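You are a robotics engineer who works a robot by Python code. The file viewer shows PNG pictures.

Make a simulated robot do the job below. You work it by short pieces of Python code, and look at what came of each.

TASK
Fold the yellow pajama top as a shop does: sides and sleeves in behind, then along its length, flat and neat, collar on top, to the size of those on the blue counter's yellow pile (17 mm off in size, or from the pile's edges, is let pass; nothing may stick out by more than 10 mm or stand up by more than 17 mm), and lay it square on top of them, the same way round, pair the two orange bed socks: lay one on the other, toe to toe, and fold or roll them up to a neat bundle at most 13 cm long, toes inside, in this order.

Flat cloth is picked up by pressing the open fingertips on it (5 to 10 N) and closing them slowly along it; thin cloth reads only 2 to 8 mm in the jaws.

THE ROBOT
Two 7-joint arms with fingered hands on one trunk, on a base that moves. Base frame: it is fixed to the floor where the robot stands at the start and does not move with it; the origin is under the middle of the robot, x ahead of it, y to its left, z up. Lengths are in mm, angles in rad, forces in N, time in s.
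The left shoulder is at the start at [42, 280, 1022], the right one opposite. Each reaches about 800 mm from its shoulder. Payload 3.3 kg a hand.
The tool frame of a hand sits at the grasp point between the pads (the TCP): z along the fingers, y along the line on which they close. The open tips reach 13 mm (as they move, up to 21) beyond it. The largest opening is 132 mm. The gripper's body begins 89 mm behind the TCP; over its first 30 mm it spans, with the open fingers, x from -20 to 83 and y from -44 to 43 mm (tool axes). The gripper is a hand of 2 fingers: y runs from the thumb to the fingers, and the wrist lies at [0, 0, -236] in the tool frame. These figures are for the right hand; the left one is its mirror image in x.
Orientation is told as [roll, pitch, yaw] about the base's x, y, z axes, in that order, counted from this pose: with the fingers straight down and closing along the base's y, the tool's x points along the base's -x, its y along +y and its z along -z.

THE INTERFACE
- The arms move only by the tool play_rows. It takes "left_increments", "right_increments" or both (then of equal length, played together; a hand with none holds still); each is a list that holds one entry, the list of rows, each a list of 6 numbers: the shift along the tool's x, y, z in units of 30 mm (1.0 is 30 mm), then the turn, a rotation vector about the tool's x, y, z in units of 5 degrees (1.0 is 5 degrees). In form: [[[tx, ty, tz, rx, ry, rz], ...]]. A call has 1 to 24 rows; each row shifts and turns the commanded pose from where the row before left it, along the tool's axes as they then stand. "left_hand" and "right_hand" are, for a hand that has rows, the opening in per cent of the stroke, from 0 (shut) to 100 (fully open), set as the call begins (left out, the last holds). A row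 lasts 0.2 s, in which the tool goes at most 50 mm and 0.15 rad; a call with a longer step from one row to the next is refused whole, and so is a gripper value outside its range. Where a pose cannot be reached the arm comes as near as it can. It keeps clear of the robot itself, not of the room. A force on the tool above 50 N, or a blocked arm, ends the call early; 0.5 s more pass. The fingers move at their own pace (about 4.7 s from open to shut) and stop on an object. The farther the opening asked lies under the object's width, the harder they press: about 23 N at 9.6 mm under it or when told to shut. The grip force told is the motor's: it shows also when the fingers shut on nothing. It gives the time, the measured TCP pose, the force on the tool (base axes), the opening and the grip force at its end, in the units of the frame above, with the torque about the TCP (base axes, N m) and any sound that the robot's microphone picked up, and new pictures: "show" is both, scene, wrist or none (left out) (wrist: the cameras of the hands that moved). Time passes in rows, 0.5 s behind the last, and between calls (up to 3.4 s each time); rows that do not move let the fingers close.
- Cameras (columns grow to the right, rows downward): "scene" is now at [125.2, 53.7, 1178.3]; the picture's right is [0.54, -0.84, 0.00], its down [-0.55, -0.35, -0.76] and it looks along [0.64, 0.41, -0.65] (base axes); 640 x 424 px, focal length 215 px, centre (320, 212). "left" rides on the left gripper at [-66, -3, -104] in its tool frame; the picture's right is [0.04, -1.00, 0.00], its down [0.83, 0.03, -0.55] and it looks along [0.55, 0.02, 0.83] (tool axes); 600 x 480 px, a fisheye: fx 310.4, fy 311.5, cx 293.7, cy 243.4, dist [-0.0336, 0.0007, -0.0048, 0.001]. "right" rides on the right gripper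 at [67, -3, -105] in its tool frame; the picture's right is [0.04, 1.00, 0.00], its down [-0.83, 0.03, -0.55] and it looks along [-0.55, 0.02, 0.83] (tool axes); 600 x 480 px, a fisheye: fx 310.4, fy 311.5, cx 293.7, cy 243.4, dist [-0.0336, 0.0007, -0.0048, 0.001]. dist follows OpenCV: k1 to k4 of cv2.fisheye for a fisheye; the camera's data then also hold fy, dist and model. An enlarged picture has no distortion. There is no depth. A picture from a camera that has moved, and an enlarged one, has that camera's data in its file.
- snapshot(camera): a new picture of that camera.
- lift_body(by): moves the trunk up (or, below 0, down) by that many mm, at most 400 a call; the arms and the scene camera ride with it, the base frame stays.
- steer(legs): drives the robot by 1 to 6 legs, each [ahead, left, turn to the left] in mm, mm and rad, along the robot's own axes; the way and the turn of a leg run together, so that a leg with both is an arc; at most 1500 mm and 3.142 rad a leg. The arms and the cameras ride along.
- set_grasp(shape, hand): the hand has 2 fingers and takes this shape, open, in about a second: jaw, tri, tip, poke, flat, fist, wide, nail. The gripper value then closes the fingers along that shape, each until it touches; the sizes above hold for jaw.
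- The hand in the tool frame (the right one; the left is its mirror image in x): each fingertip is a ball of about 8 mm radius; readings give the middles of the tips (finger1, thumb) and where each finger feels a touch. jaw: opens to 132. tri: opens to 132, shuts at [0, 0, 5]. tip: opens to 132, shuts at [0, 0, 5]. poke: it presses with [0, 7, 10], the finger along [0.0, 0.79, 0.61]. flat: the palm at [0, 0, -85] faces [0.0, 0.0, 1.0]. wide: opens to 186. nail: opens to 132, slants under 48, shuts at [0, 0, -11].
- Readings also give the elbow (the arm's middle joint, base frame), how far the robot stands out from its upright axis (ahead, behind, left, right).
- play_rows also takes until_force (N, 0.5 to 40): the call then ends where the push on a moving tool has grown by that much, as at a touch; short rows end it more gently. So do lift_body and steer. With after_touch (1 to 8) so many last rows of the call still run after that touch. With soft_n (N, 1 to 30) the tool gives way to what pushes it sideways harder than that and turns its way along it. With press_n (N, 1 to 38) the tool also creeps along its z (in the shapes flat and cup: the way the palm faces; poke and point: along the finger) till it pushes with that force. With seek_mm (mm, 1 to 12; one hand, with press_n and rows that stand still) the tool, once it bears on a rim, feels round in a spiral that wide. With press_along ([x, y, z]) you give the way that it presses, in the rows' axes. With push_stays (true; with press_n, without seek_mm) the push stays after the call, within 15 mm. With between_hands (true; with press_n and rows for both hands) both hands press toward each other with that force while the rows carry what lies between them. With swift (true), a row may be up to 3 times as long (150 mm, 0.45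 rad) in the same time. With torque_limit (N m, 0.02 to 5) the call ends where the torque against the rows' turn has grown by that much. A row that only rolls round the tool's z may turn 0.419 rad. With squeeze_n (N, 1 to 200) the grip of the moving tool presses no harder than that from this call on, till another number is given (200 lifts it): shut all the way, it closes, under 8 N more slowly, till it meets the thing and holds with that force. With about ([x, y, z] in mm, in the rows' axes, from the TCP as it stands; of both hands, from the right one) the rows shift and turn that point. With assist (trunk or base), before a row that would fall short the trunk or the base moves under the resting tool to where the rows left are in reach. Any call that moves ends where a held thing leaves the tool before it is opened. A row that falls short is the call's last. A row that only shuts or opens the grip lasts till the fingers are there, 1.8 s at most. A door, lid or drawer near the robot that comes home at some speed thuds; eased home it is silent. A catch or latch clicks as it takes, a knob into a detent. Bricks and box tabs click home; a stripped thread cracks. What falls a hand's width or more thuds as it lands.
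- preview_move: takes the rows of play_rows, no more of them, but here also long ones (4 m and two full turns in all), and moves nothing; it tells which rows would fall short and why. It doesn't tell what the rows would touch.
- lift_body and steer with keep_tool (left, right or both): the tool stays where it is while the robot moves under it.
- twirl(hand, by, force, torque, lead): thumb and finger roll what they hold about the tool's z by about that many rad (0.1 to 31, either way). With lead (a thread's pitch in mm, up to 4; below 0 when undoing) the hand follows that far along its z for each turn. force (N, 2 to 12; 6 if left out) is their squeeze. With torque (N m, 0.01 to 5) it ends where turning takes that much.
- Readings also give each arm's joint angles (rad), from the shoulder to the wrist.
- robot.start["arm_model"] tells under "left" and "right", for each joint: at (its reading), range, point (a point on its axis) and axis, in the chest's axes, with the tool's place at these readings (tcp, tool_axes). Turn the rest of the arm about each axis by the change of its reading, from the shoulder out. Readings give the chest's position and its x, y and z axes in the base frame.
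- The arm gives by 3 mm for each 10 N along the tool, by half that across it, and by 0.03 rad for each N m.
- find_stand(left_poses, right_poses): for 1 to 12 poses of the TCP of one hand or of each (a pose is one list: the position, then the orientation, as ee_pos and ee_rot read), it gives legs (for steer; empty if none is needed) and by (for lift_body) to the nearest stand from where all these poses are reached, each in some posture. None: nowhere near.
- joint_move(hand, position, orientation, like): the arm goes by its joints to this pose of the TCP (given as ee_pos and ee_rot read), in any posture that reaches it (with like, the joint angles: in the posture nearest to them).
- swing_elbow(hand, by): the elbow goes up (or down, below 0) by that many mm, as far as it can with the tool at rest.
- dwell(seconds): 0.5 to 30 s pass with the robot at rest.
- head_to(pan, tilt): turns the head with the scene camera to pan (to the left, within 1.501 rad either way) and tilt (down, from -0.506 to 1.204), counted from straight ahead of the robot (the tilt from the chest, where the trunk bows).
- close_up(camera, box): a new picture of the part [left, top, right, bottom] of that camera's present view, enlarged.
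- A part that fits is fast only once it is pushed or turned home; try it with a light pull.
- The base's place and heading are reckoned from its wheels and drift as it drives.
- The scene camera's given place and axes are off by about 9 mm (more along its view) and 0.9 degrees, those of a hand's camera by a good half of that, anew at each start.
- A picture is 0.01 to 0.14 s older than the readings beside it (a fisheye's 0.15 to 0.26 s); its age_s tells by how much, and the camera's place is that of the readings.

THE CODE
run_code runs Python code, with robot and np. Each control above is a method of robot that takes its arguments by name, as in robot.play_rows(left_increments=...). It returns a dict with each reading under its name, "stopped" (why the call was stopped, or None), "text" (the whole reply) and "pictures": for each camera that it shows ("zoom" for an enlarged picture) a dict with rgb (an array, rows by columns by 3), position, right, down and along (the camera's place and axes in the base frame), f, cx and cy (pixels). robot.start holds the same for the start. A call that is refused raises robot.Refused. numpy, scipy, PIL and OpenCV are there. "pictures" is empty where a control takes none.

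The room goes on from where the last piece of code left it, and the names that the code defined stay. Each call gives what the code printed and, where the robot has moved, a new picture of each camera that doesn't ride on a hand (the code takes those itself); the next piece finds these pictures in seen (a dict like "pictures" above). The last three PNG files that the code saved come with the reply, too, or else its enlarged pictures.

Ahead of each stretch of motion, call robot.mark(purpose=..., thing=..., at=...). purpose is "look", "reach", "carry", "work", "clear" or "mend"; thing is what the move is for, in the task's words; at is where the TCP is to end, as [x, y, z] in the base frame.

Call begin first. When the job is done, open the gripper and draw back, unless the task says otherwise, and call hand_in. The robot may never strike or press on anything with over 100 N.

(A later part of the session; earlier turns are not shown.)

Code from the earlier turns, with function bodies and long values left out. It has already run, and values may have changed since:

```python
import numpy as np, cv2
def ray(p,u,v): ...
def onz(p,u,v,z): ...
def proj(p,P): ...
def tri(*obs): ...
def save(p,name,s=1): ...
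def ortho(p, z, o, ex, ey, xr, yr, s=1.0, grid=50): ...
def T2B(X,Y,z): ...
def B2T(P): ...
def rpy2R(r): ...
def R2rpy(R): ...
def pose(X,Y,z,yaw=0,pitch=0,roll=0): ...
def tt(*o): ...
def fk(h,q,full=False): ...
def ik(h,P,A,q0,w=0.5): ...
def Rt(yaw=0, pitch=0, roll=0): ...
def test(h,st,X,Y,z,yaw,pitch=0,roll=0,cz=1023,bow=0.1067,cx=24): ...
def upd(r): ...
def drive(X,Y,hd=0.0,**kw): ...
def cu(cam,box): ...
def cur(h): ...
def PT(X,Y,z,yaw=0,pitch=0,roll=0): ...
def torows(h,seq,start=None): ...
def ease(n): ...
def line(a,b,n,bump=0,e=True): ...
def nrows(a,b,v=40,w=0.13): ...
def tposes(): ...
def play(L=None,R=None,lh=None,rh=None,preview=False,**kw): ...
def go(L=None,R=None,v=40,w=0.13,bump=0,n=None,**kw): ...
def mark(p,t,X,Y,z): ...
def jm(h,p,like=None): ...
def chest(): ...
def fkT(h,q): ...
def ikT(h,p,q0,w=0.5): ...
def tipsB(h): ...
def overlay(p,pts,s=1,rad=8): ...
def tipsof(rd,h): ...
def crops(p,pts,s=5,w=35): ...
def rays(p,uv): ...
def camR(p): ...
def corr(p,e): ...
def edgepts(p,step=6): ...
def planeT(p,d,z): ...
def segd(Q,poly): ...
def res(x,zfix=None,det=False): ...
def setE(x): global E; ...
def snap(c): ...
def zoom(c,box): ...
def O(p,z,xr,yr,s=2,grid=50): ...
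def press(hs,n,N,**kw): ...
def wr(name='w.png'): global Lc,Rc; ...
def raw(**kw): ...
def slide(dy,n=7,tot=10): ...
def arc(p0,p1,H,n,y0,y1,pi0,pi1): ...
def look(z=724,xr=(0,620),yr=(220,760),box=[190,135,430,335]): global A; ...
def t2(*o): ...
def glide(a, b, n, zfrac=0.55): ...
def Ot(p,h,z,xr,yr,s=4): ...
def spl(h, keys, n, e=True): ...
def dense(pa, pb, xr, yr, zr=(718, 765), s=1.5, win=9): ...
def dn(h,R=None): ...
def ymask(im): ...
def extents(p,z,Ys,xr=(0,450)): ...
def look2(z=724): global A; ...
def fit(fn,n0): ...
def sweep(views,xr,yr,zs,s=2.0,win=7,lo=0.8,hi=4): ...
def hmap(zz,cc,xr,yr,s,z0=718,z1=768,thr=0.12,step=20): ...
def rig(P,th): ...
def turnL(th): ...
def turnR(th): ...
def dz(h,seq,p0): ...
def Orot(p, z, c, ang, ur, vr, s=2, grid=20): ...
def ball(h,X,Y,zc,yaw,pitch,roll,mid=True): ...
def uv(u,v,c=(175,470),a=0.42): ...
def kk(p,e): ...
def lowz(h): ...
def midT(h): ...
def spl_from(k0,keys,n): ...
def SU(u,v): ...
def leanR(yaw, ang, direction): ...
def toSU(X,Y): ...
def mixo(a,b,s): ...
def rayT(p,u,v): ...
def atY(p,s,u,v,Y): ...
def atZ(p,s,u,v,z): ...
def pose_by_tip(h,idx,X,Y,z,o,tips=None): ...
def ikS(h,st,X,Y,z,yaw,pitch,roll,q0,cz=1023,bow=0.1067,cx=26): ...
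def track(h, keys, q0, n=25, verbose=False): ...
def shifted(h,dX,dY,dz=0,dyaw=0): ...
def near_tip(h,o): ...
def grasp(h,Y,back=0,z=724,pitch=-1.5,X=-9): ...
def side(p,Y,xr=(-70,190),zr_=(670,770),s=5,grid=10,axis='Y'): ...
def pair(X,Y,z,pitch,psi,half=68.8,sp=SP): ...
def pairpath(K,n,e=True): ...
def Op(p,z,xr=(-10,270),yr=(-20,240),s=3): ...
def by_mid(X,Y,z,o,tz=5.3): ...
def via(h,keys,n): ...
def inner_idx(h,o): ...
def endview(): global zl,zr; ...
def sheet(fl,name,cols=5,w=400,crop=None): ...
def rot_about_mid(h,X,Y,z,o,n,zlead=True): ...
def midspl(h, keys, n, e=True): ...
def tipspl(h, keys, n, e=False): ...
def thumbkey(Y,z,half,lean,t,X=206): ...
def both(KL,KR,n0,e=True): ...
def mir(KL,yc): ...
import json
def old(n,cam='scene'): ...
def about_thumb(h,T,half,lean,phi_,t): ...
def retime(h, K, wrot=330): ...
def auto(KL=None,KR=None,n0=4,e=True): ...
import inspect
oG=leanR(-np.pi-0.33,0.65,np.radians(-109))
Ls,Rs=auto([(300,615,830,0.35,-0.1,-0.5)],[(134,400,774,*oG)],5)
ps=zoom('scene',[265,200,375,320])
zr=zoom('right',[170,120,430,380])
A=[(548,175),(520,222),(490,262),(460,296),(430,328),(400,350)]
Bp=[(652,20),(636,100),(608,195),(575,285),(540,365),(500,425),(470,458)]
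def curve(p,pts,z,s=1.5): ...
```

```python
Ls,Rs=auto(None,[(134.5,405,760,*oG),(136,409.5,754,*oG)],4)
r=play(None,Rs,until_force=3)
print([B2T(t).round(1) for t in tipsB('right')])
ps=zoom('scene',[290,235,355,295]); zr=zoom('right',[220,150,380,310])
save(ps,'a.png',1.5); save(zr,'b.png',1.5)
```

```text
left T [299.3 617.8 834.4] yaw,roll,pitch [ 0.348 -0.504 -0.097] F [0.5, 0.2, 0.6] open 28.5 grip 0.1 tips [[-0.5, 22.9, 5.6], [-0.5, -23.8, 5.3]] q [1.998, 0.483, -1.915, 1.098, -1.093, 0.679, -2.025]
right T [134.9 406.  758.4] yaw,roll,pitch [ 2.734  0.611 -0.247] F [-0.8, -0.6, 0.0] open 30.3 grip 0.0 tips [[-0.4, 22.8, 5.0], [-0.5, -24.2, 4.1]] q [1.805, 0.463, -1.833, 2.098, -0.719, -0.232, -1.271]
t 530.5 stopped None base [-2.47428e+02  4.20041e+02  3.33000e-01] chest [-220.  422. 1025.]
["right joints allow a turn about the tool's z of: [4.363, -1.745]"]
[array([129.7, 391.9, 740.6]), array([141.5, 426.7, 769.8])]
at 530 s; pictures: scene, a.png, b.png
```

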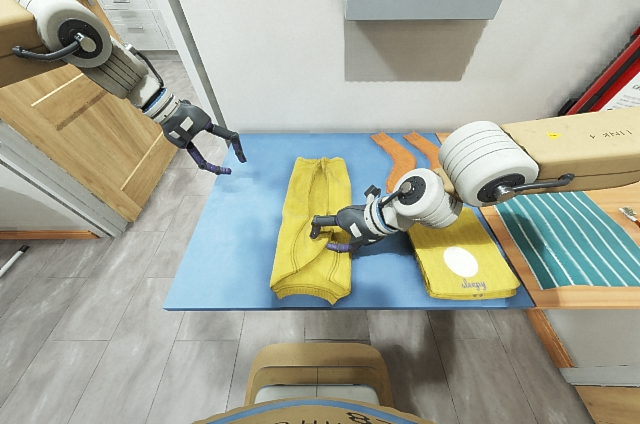

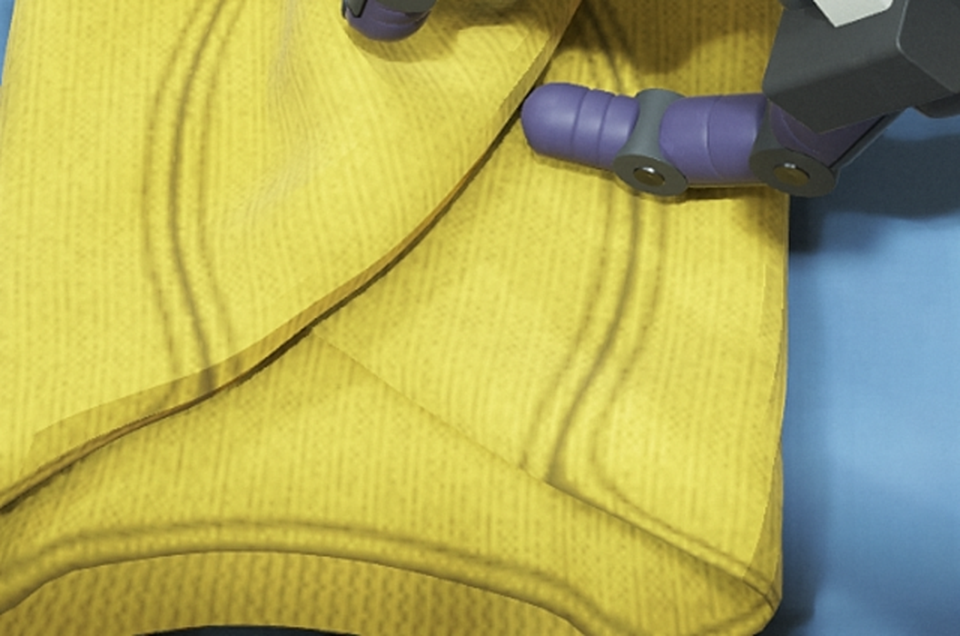

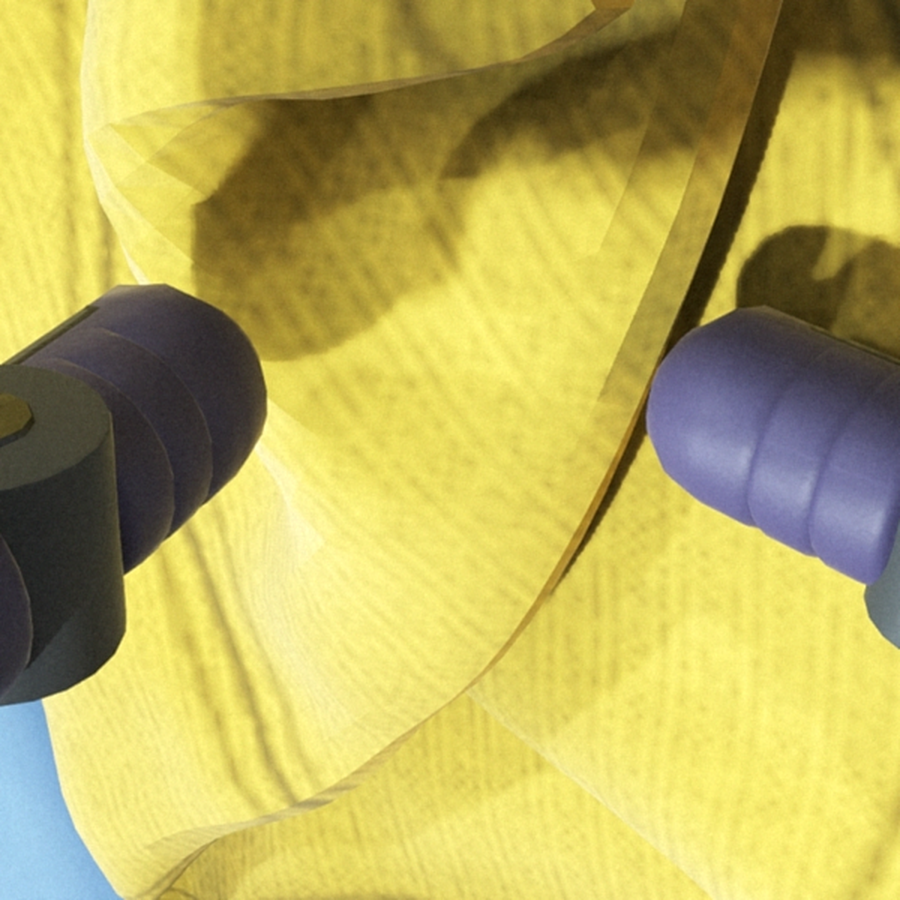

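```python
Lc=snap('left'); save(Lc,'a.png',1.5)
import inspect
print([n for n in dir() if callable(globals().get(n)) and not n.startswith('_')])
```

```text
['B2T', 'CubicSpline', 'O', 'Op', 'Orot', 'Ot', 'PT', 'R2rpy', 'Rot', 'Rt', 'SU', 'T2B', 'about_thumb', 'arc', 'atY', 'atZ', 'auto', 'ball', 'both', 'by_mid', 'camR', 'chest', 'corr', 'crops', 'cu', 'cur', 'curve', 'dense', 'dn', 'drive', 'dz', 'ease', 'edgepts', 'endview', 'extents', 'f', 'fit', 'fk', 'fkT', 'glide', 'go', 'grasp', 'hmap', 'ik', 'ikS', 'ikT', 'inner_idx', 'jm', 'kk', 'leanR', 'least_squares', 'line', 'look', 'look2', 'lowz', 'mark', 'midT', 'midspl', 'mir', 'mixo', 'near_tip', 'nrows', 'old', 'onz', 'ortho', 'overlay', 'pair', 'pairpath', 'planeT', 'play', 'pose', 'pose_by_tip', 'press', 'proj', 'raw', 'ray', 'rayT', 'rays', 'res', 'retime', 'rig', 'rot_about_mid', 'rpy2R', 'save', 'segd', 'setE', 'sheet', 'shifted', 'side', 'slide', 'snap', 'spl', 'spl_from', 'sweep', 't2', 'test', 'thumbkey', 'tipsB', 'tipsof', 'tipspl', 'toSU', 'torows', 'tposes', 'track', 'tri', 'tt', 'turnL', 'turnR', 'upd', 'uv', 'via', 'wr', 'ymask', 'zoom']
at 530 s; pictures: a.png
```

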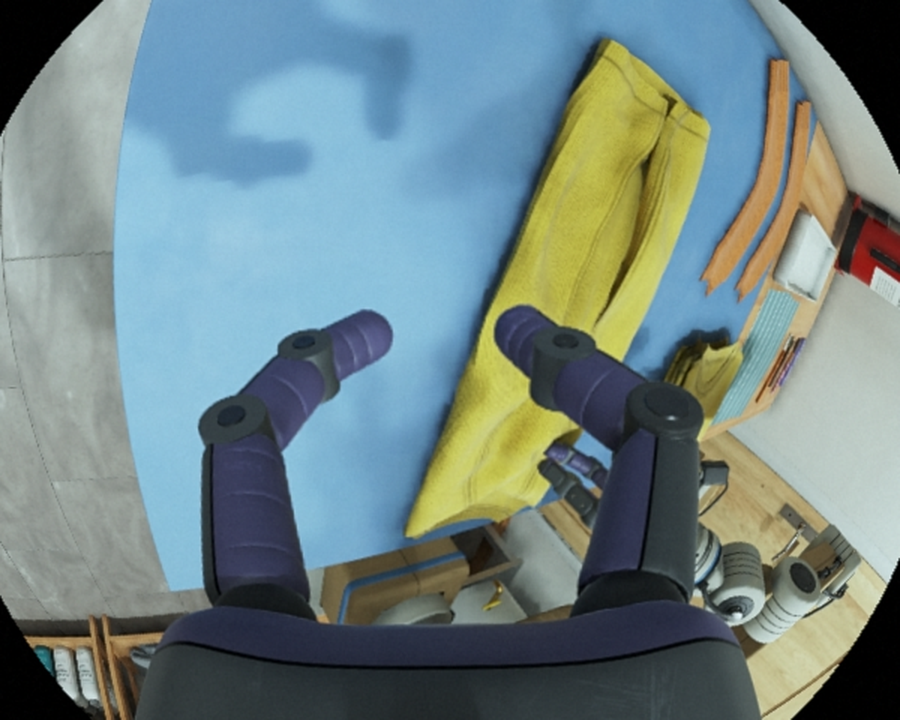

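```python
import glob,os
fl=sorted(glob.glob('pics/*.png'),key=os.path.getmtime)[-12:];print(fl)
```

```text
['pics/586_zoom.png', 'pics/724_zoom.png', 'pics/819_scene.png', 'pics/268_left.png', 'pics/502_scene.png', 'pics/274_left.png', 'pics/723_zoom.png', 'pics/149_zoom.png', 'pics/683_scene.png', 'pics/640_zoom.png', 'pics/238_right.png', 'pics/671_scene.png']
at 530 s; pictures: none, as the robot has not moved
```

```python
fl=sorted(glob.glob('pics/*.png'),key=lambda f:int(os.path.basename(f).split('_')[0]))[-10:];print(fl)
for f in fl:
    d=json.load(open(f.replace('.png','.json')));print(f,B2T(np.array(d['position'])).round(),round(d['f']))
```

```text
['pics/1035_zoom.png', 'pics/1036_scene.png', 'pics/1038_scene.png', 'pics/1040_zoom.png', 'pics/1041_zoom.png', 'pics/1042_scene.png', 'pics/1044_zoom.png', 'pics/1045_zoom.png', 'pics/1046_scene.png', 'pics/1047_left.png']
pics/1035_zoom.png [369. 595. 876.] 1201
pics/1036_scene.png [-116.  422. 1163.] 215
pics/1038_scene.png [-116.  422. 1163.] 215
pics/1040_zoom.png [-115.  422. 1163.] 758
pics/1041_zoom.png [177. 318. 864.] 616
pics/1042_scene.png [-115.  422. 1163.] 215
pics/1044_zoom.png [-115.  422. 1163.] 1516
pics/1045_zoom.png [178. 326. 844.] 1095
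pics/1046_scene.png [-115.  422. 1163.] 215
pics/1047_left.png [354. 686. 922.] 310
at 530 s; pictures: none, as the robot has not moved
```

```python
zr0=old('1041_zoom','right')
Bn=[(780,0),(750,100),(720,200),(690,290),(640,420),(600,512),(550,597),(480,680)]
An=[(580,0),(545,68),(510,122),(470,178),(420,238),(370,282),(310,326)]
for z in (730,735,740,745):
    a=curve(ps,An,z);b=curve(zr0,Bp,z);c=curve(zr,Bn,z)
    print(z,[ (X,*[round(float(np.interp(X,q[::-1,0],q[::-1,1])),1) for q in (a,b,c)]) for X in (105,120,135,150)])
print(t2((zr0,1.5,525,392),(zr,1.5,550,597)), t2((zr0,1.5,478,455),(zr,1.5,470,690)),t2((ps,1.5,310,326),(zr,1.5,470,690)))
```

```text
730 [(105, 423.9, 426.5, 425.6), (120, 411.5, 414.3, 414.2), (135, 401.5, 404.6, 404.8), (150, 392.7, 396.1, 396.6)]
735 [(105, 421.3, 425.0, 424.6), (120, 409.6, 412.3, 412.2), (135, 400.0, 402.4, 402.6), (150, 391.5, 393.8, 394.3)]
740 [(105, 419.1, 423.4, 423.6), (120, 408.0, 410.2, 410.2), (135, 398.5, 400.2, 400.5), (150, 390.4, 391.5, 392.1)]
745 [(105, 417.1, 422.4, 422.6), (120, 406.3, 408.2, 408.5), (135, 397.0, 398.0, 398.4), (150, 389.3, 389.2, 389.8)]
(array([119.9, 404.7, 755.8]), array([0.3, 0.3])) (array([ 92.1, 438.8, 730.8]), array([0.2, 0.2])) (array([ 90. , 442.3, 727.6]), array([0.3, 0.3]))
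at 530 s; pictures: none, as the robot has not moved
```

```python
Ls,Rs=auto(None,[(136,408.5,749.5,*oG),(139,417,748.5,*oG)],5)
r=play(None,Rs)
print([B2T(t).round(1) for t in tipsB('right')])
ps=zoom('scene',[290,235,355,295]); zr=zoom('right',[220,150,380,310])
save(ps,'a.png',1.5); save(zr,'b.png',1.5)
```

```text
left T [299.3 617.9 834.4] yaw,roll,pitch [ 0.348 -0.504 -0.097] F [0.6, 0.4, 0.5] open 28.5 grip 0.1 tips [[-0.5, 22.9, 5.6], [-0.5, -23.8, 5.3]] q [1.998, 0.483, -1.915, 1.098, -1.093, 0.679, -2.025]
right T [138.1 414.7 752.5] yaw,roll,pitch [ 2.739  0.605 -0.242] F [-0.7, -0.2, 0.3] open 30.3 grip 0.0 tips [[-0.4, 22.8, 5.0], [-0.5, -24.2, 4.1]] q [1.789, 0.426, -1.833, 2.059, -0.719, -0.234, -1.274]
t 531.7 stopped None base [-2.47428e+02  4.20041e+02  3.33000e-01] chest [-220.  422. 1025.]
["right joints allow a turn about the tool's z of: [4.363, -1.745]"]
[array([132.9, 400.4, 734.8]), array([144.6, 435.5, 763.8])]
at 532 s; pictures: scene, a.png, b.png
```

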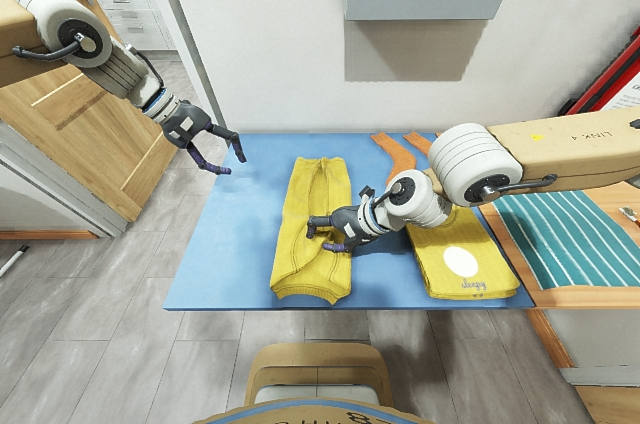

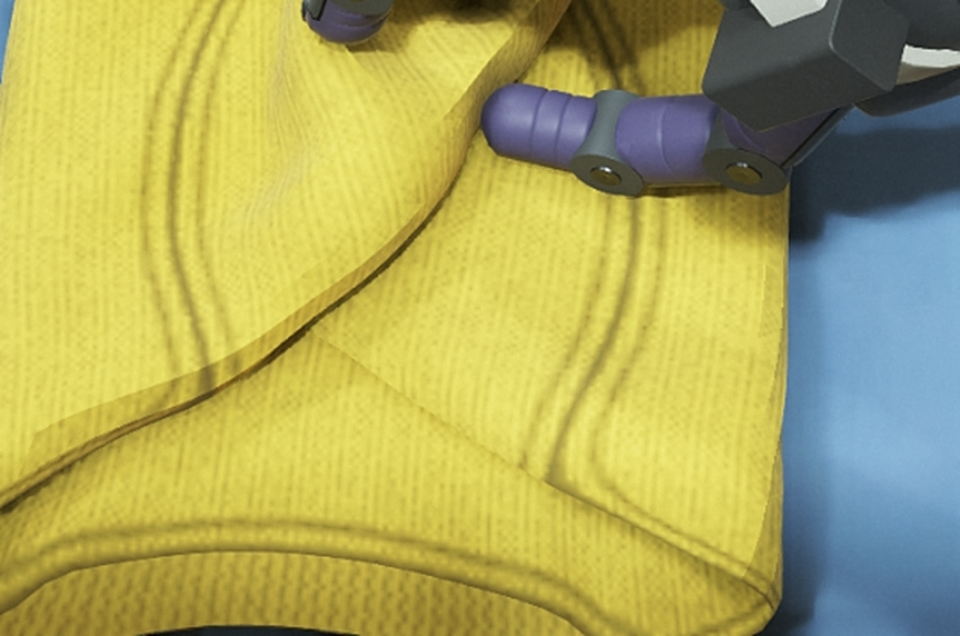

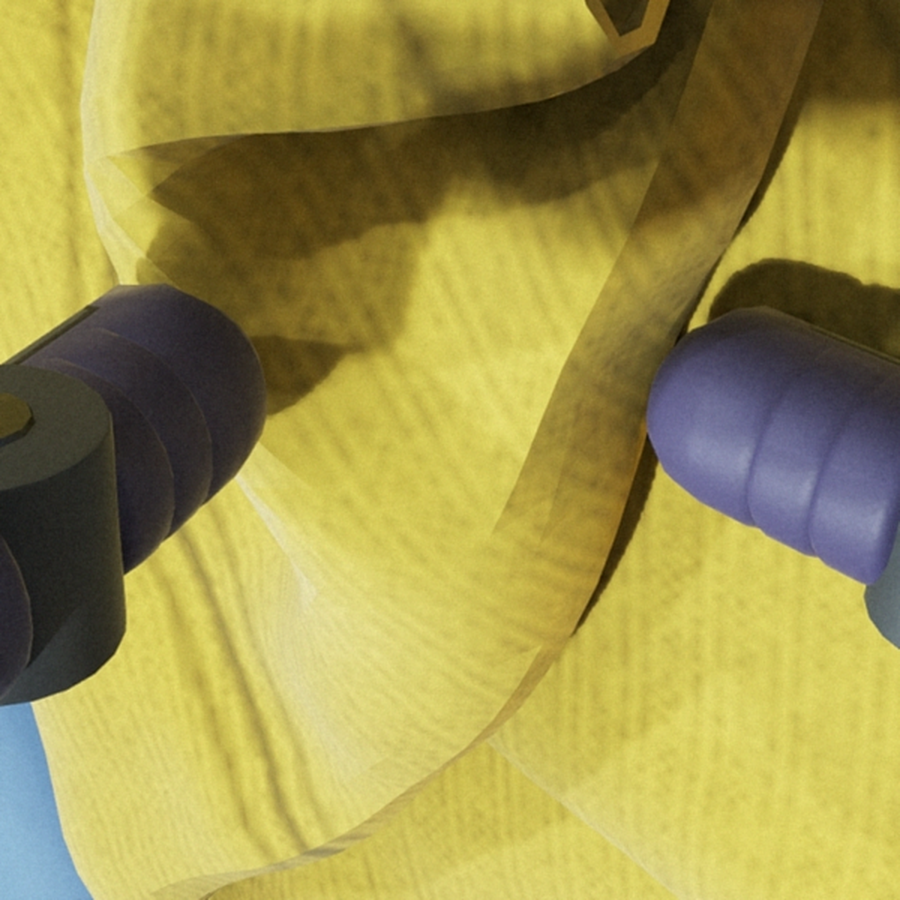

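```python
oG2=leanR(-np.pi-0.40,0.42,np.radians(-113))
Rs=midspl('right',[(137,412,739,*oG2,1)],5,False)
Rs=Rs+[Rs[-1]]*3
r=play(None,Rs,rh=0)
print([B2T(t).round(1) for t in tipsB('right')])
ps=zoom('scene',[290,235,355,295]); zr=zoom('right',[200,130,400,330])
save(ps,'a.png',1.5); save(zr,'b.png',1.5)
```

```text
left T [299.3 618.1 834.3] yaw,roll,pitch [ 0.348 -0.504 -0.097] F [0.5, 0.2, 0.6] open 28.5 grip 0.2 tips [[-0.5, 22.9, 5.6], [-0.5, -23.8, 5.3]] q [1.997, 0.483, -1.915, 1.098, -1.091, 0.679, -2.025]
right T [136.1 409.9 744.9] yaw,roll,pitch [ 2.703  0.389 -0.178] F [-0.3, -0.5, 0.3] open 0.0 grip 22.5 tips [[0.2, 8.5, 6.0], [-0.4, -7.1, 6.3]] q [1.901, 0.23, -1.854, 1.951, -0.911, -0.106, -1.031]
t 533.6 stopped None base [-2.47428e+02  4.20041e+02  3.33000e-01] chest [-220.  423. 1025.]
["right joints allow a turn about the tool's z of: [4.189, -2.094]"]
[array([134.2, 404.9, 735.9]), array([139.3, 418.4, 742.1])]
at 534 s; pictures: scene, a.png, b.png
```

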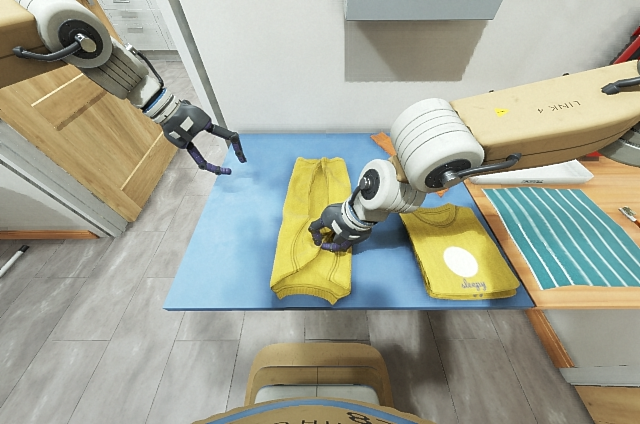

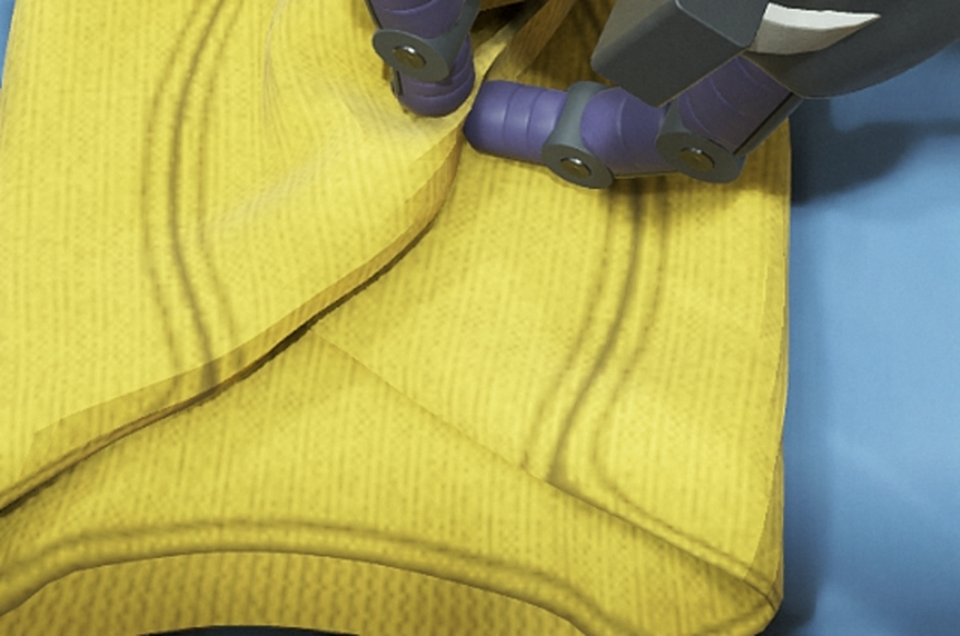

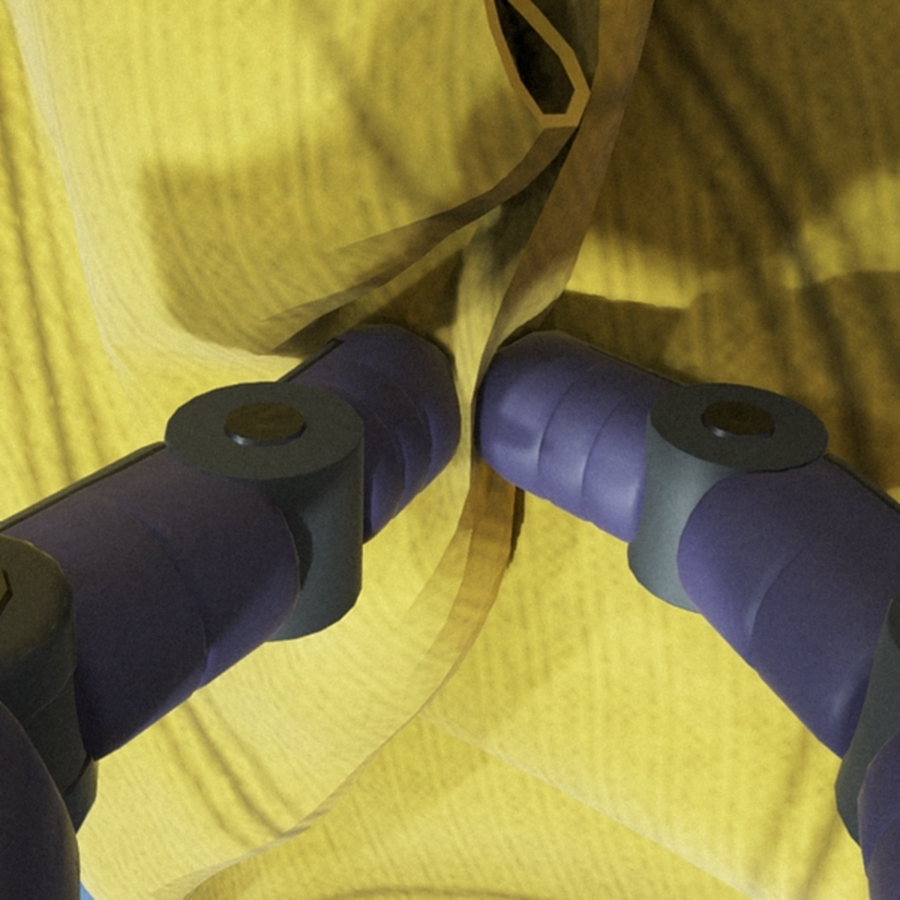

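```python
mark('mend','left sleeve of the pajama top',118,470,838)
o1=leanR(-np.pi-0.55,0.42,np.radians(-118)); o2=leanR(-np.pi-0.6,0.3,np.radians(-110))
Ls,Rs=auto(None,[(128,415,770,*oG2),(118,435,805,*o1),(118,475,834,*o2)],7)
r=play(None,Rs)
ps=zoom('scene',[255,180,375,320]); wr()
save(ps,'a.png',1.5)
```

```text
left T [299.3 618.2 834.2] yaw,roll,pitch [ 0.348 -0.504 -0.097] F [0.2, 0.3, 0.8] open 28.5 grip 0.1 tips [[-0.5, 22.9, 5.6], [-0.5, -23.8, 5.3]] q [1.997, 0.482, -1.915, 1.096, -1.091, 0.677, -2.025]
right T [117.8 474.7 838.2] yaw,roll,pitch [ 2.525  0.277 -0.099] F [-0.4, -0.4, -0.3] open 0.0 grip 22.9 tips [[0.2, 8.5, 6.0], [-0.4, -7.1, 6.3]] q [2.122, -0.058, -1.672, 1.66, -1.131, 0.278, -0.714]
t 535.5 stopped None base [-2.47428e+02  4.20041e+02  3.33000e-01] chest [-220.  423. 1025.]
["right joints allow a turn about the tool's z of: [3.84, -2.618]"]
at 535 s; pictures: scene, w.png, a.png
```

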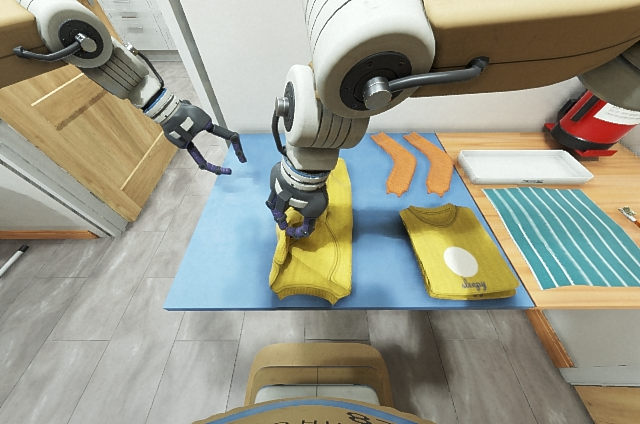

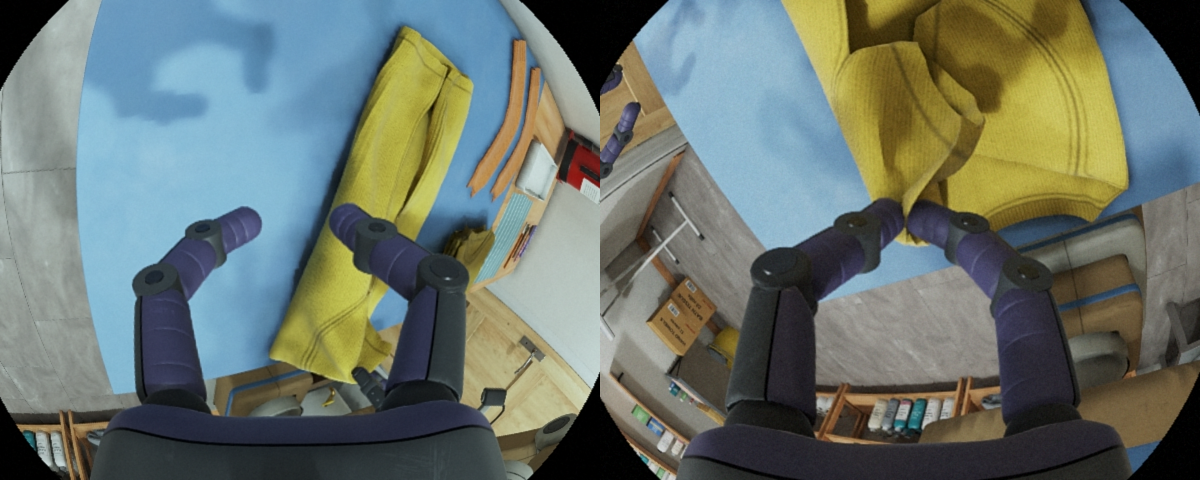

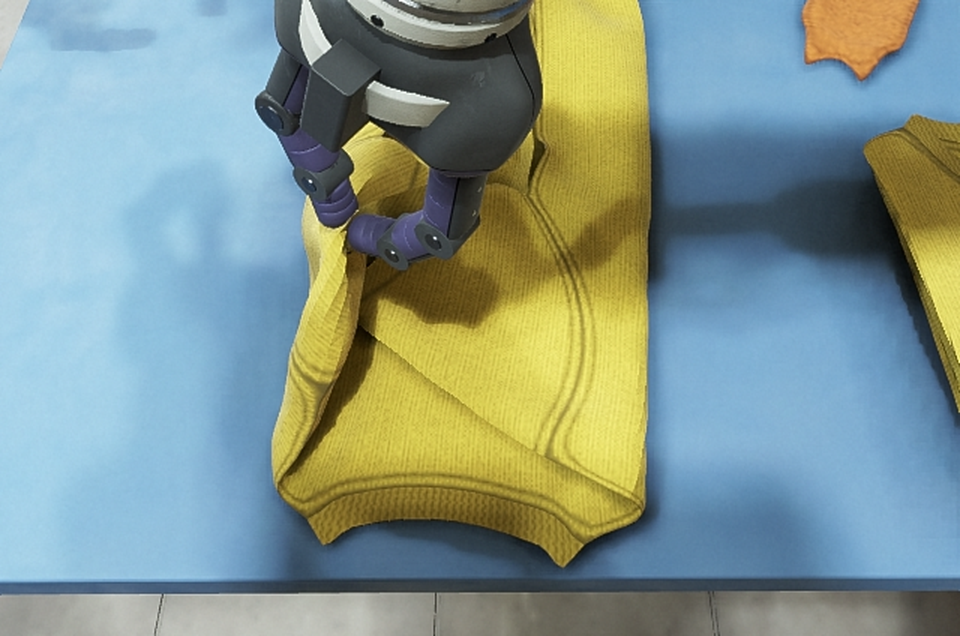

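```python
zl=zoom('left',[240,250,420,410]); zr=zoom('right',[180,0,460,280])
save(zl,'a.png',1.5); save(zr,'b.png',1.5); save(O(ps,728,(-20,280),(300,560),3,20),'o.png')
```

```text
at 536 s; pictures: a.png, b.png, o.png
```

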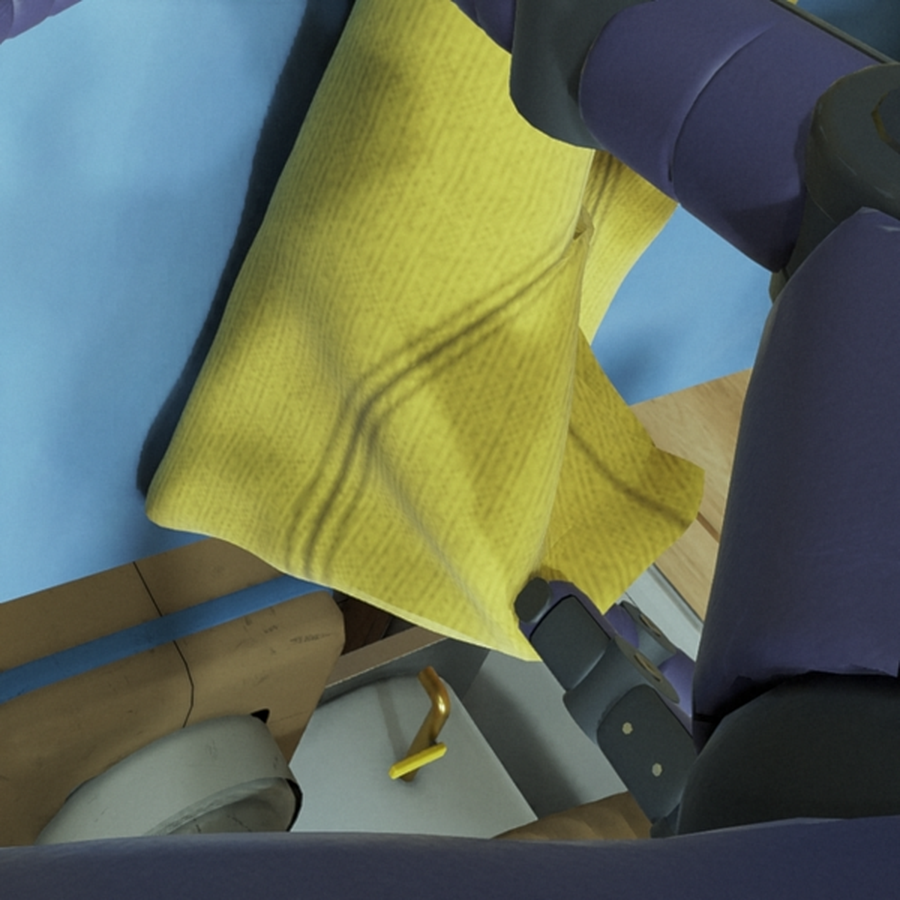

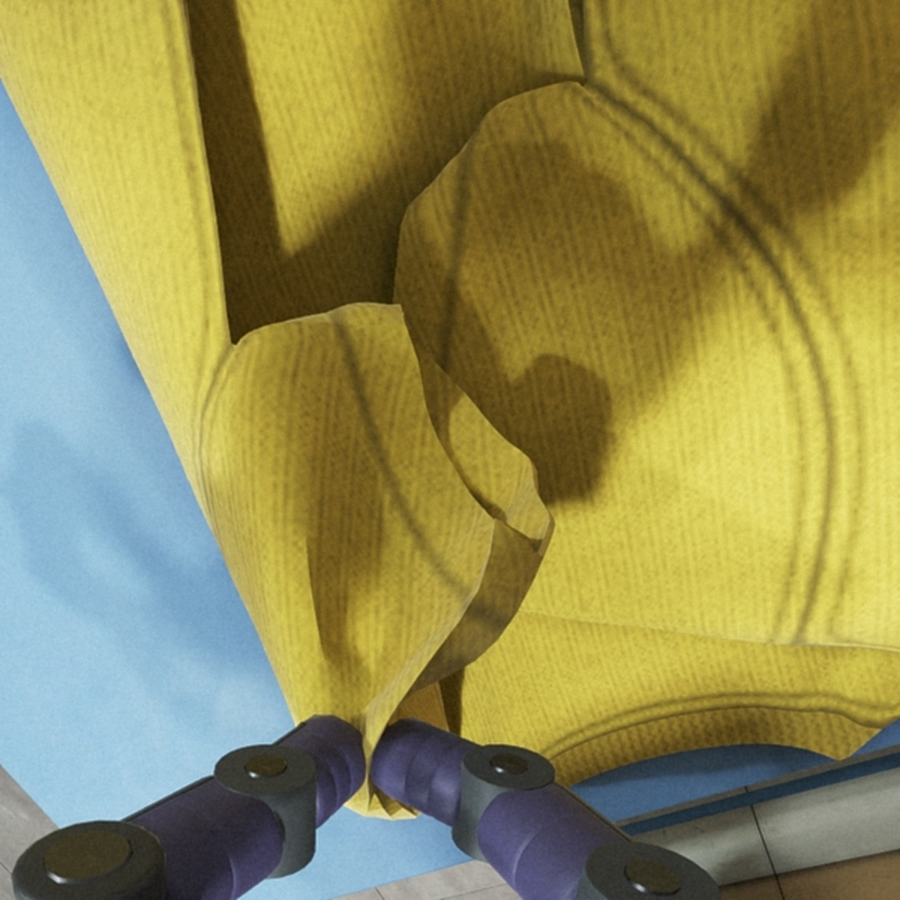

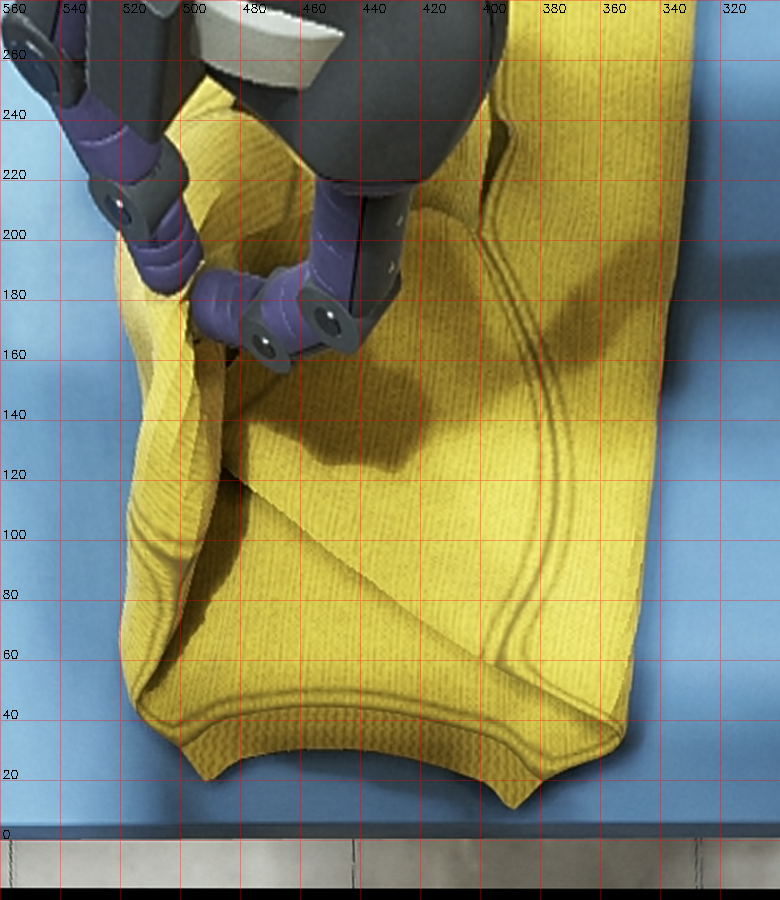

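```python
mark('mend','left sleeve of the pajama top',118,552,828)
o3=leanR(-np.pi-0.35,0.05,np.radians(-100)); o4=leanR(-np.pi-0.15,0.25,np.radians(80))
Ls,Rs=auto(None,[(118,515,840,*o3),(118,552,829,*o4)],5)
r=play(None,Rs,preview=True)
if 'every row' in r['text']:
    r=play(None,Rs)
    ps=zoom('scene',[245,180,375,320]); zl=zoom('left',[200,230,420,420])
    save(zl,'a.png',1.3); save(O(ps,726,(-20,280),(300,600),3,20),'o.png')
```

```text
right hand would fall short: row 3, 4, 5, 6, 7 (row 3: the arm would meet the robot's body; short by 14.0 mm and 0.122 rad; no clear posture reaches the last pose from here; it does with the base 0.0 mm ahead and 300.0 to the left; with assist the robot looks for a place from which the rows are in reach)
right fingertips at the last pose, as now bent (base frame): [[346.0, 578.0, 830.0], [343.0, 593.0, 827.0]]
at 536 s; pictures: scene
```

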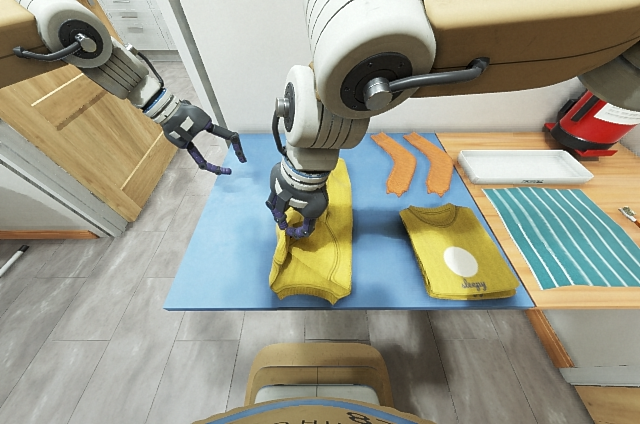

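```python
o3=leanR(-np.pi-0.45,0.48,np.radians(-100)); o4=leanR(-np.pi-0.3,0.62,np.radians(-92))
Ls,Rs=auto(None,[(118,515,838,*o3),(118,550,826,*o4)],5)
r=play(None,Rs,preview=True)
if 'every row' in r['text']:
    r=play(None,Rs)
    ps=zoom('scene',[245,180,375,320]); zl=zoom('left',[200,230,420,420])
    save(zl,'a.png',1.3); save(O(ps,726,(-20,280),(300,600),3,20),'o.png')
```

```text
every row is in reach
right fingertips at the last pose, as now bent (base frame): [[344.0, 579.0, 820.0], [344.0, 591.0, 830.0]]
left T [299.4 618.4 834.3] yaw,roll,pitch [ 0.348 -0.504 -0.097] F [0.3, 0.3, 0.7] open 28.5 grip 0.0 tips [[-0.5, 22.9, 5.6], [-0.5, -23.8, 5.3]] q [1.997, 0.483, -1.915, 1.098, -1.091, 0.677, -2.025]
right T [117.4 546.5 830.6] yaw,roll,pitch [ 2.832  0.621 -0.032] F [-0.3, -0.4, 0.0] open 0.0 grip 23.2 tips [[0.2, 8.5, 6.0], [-0.4, -7.1, 6.3]] q [1.941, 0.007, -1.676, 1.656, -0.822, 0.133, -1.07]
t 537.9 stopped None base [-2.47428e+02  4.20041e+02  3.33000e-01] chest [-220.  423. 1025.]
["right joints allow a turn about the tool's z of: [4.363, -2.269]"]
at 538 s; pictures: scene, a.png, o.png
```

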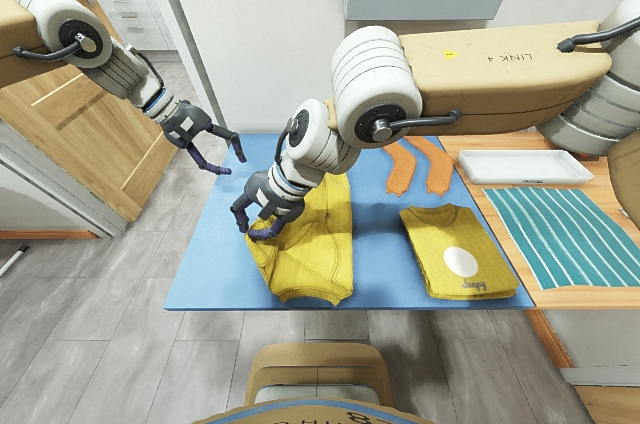

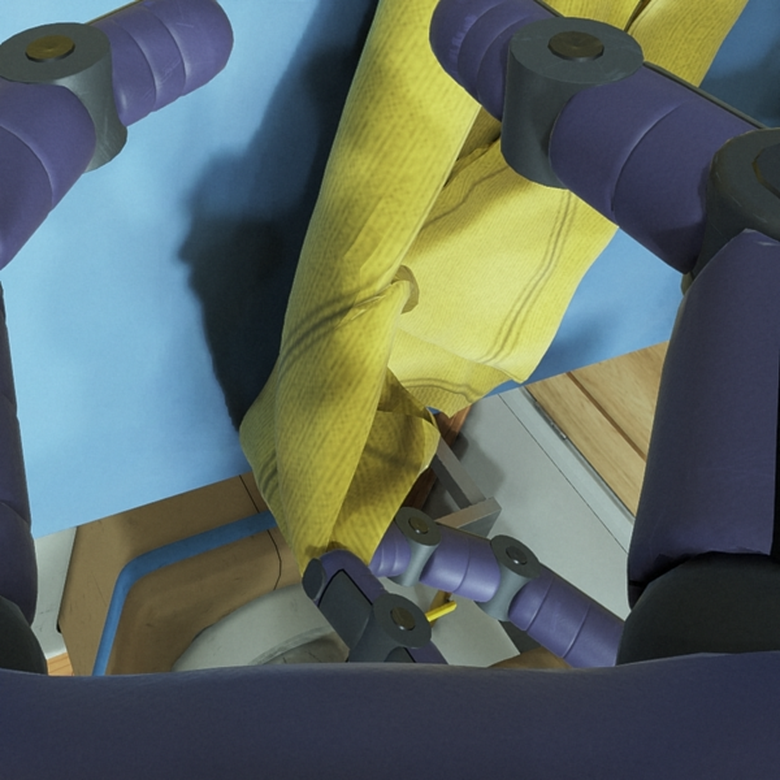

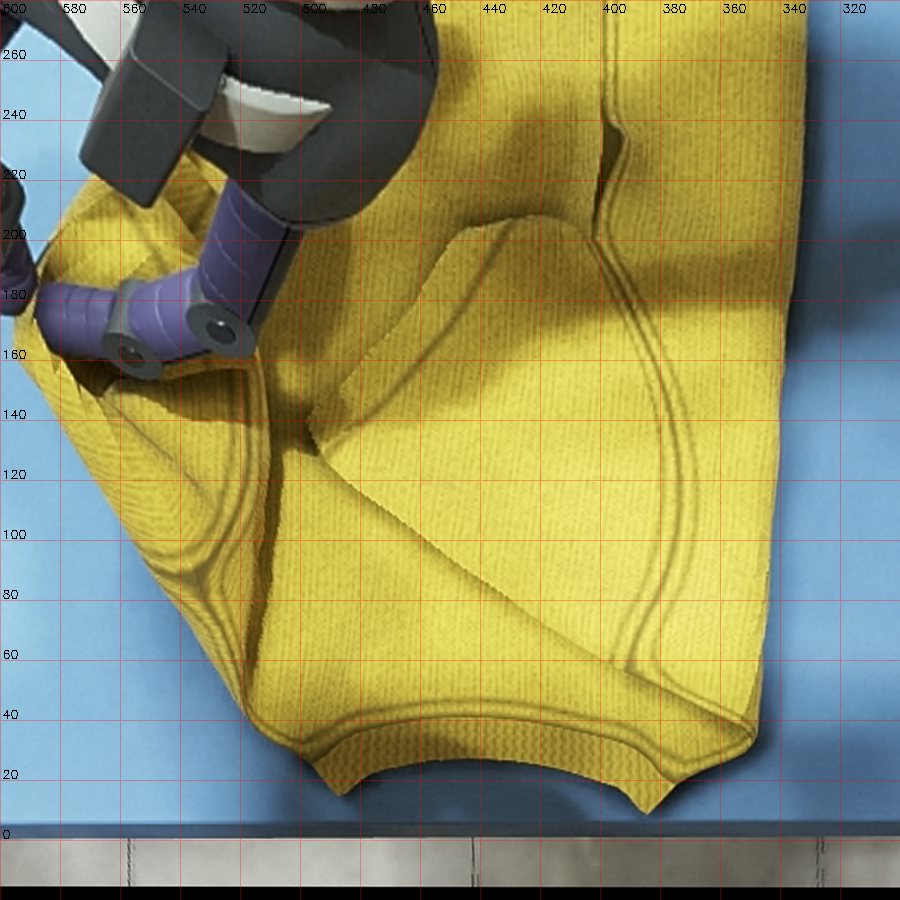

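```python
mark('mend','left sleeve of the pajama top',107,400,745)
o3=leanR(-np.pi-0.5,0.46,np.radians(-103)); o5=leanR(-np.pi-0.72,0.42,np.radians(-125)); o6=leanR(-np.pi-0.88,0.48,np.radians(-138))
Ls,Rs=auto(None,[(116,512,834,*o3),(112,472,827,*o5),(109,438,804,*o6)],7)
r=play(None,Rs)
ps=zoom('scene',[245,180,375,320]); zl=zoom('left',[240,230,440,420]); zr=zoom('right',[160,0,460,300])
save(zl,'a.png',1.3); save(zr,'b.png',1.3); save(O(ps,728,(-20,280),(300,560),3,20),'o.png')
```

```text
left T [299.3 618.4 834.2] yaw,roll,pitch [ 0.348 -0.504 -0.097] F [0.7, 0.4, 0.7] open 28.5 grip 0.1 tips [[-0.5, 22.9, 5.6], [-0.5, -23.8, 5.3]] q [2.0, 0.482, -1.915, 1.096, -1.094, 0.681, -2.025]
right T [107.5 435.6 809.1] yaw,roll,pitch [ 2.211  0.315 -0.362] F [-0.4, -0.3, 0.0] open 0.0 grip 23.1 tips [[0.2, 8.5, 6.0], [-0.4, -7.1, 6.3]] q [2.084, 0.037, -1.688, 2.107, -1.168, -0.168, -0.173]
t 539.8 stopped None base [-2.47428e+02  4.20041e+02  3.33000e-01] chest [-220.  423. 1024.]
["right joints allow a turn about the tool's z of: [3.142, -2.793]"]
at 540 s; pictures: scene, a.png, b.png, o.png
```

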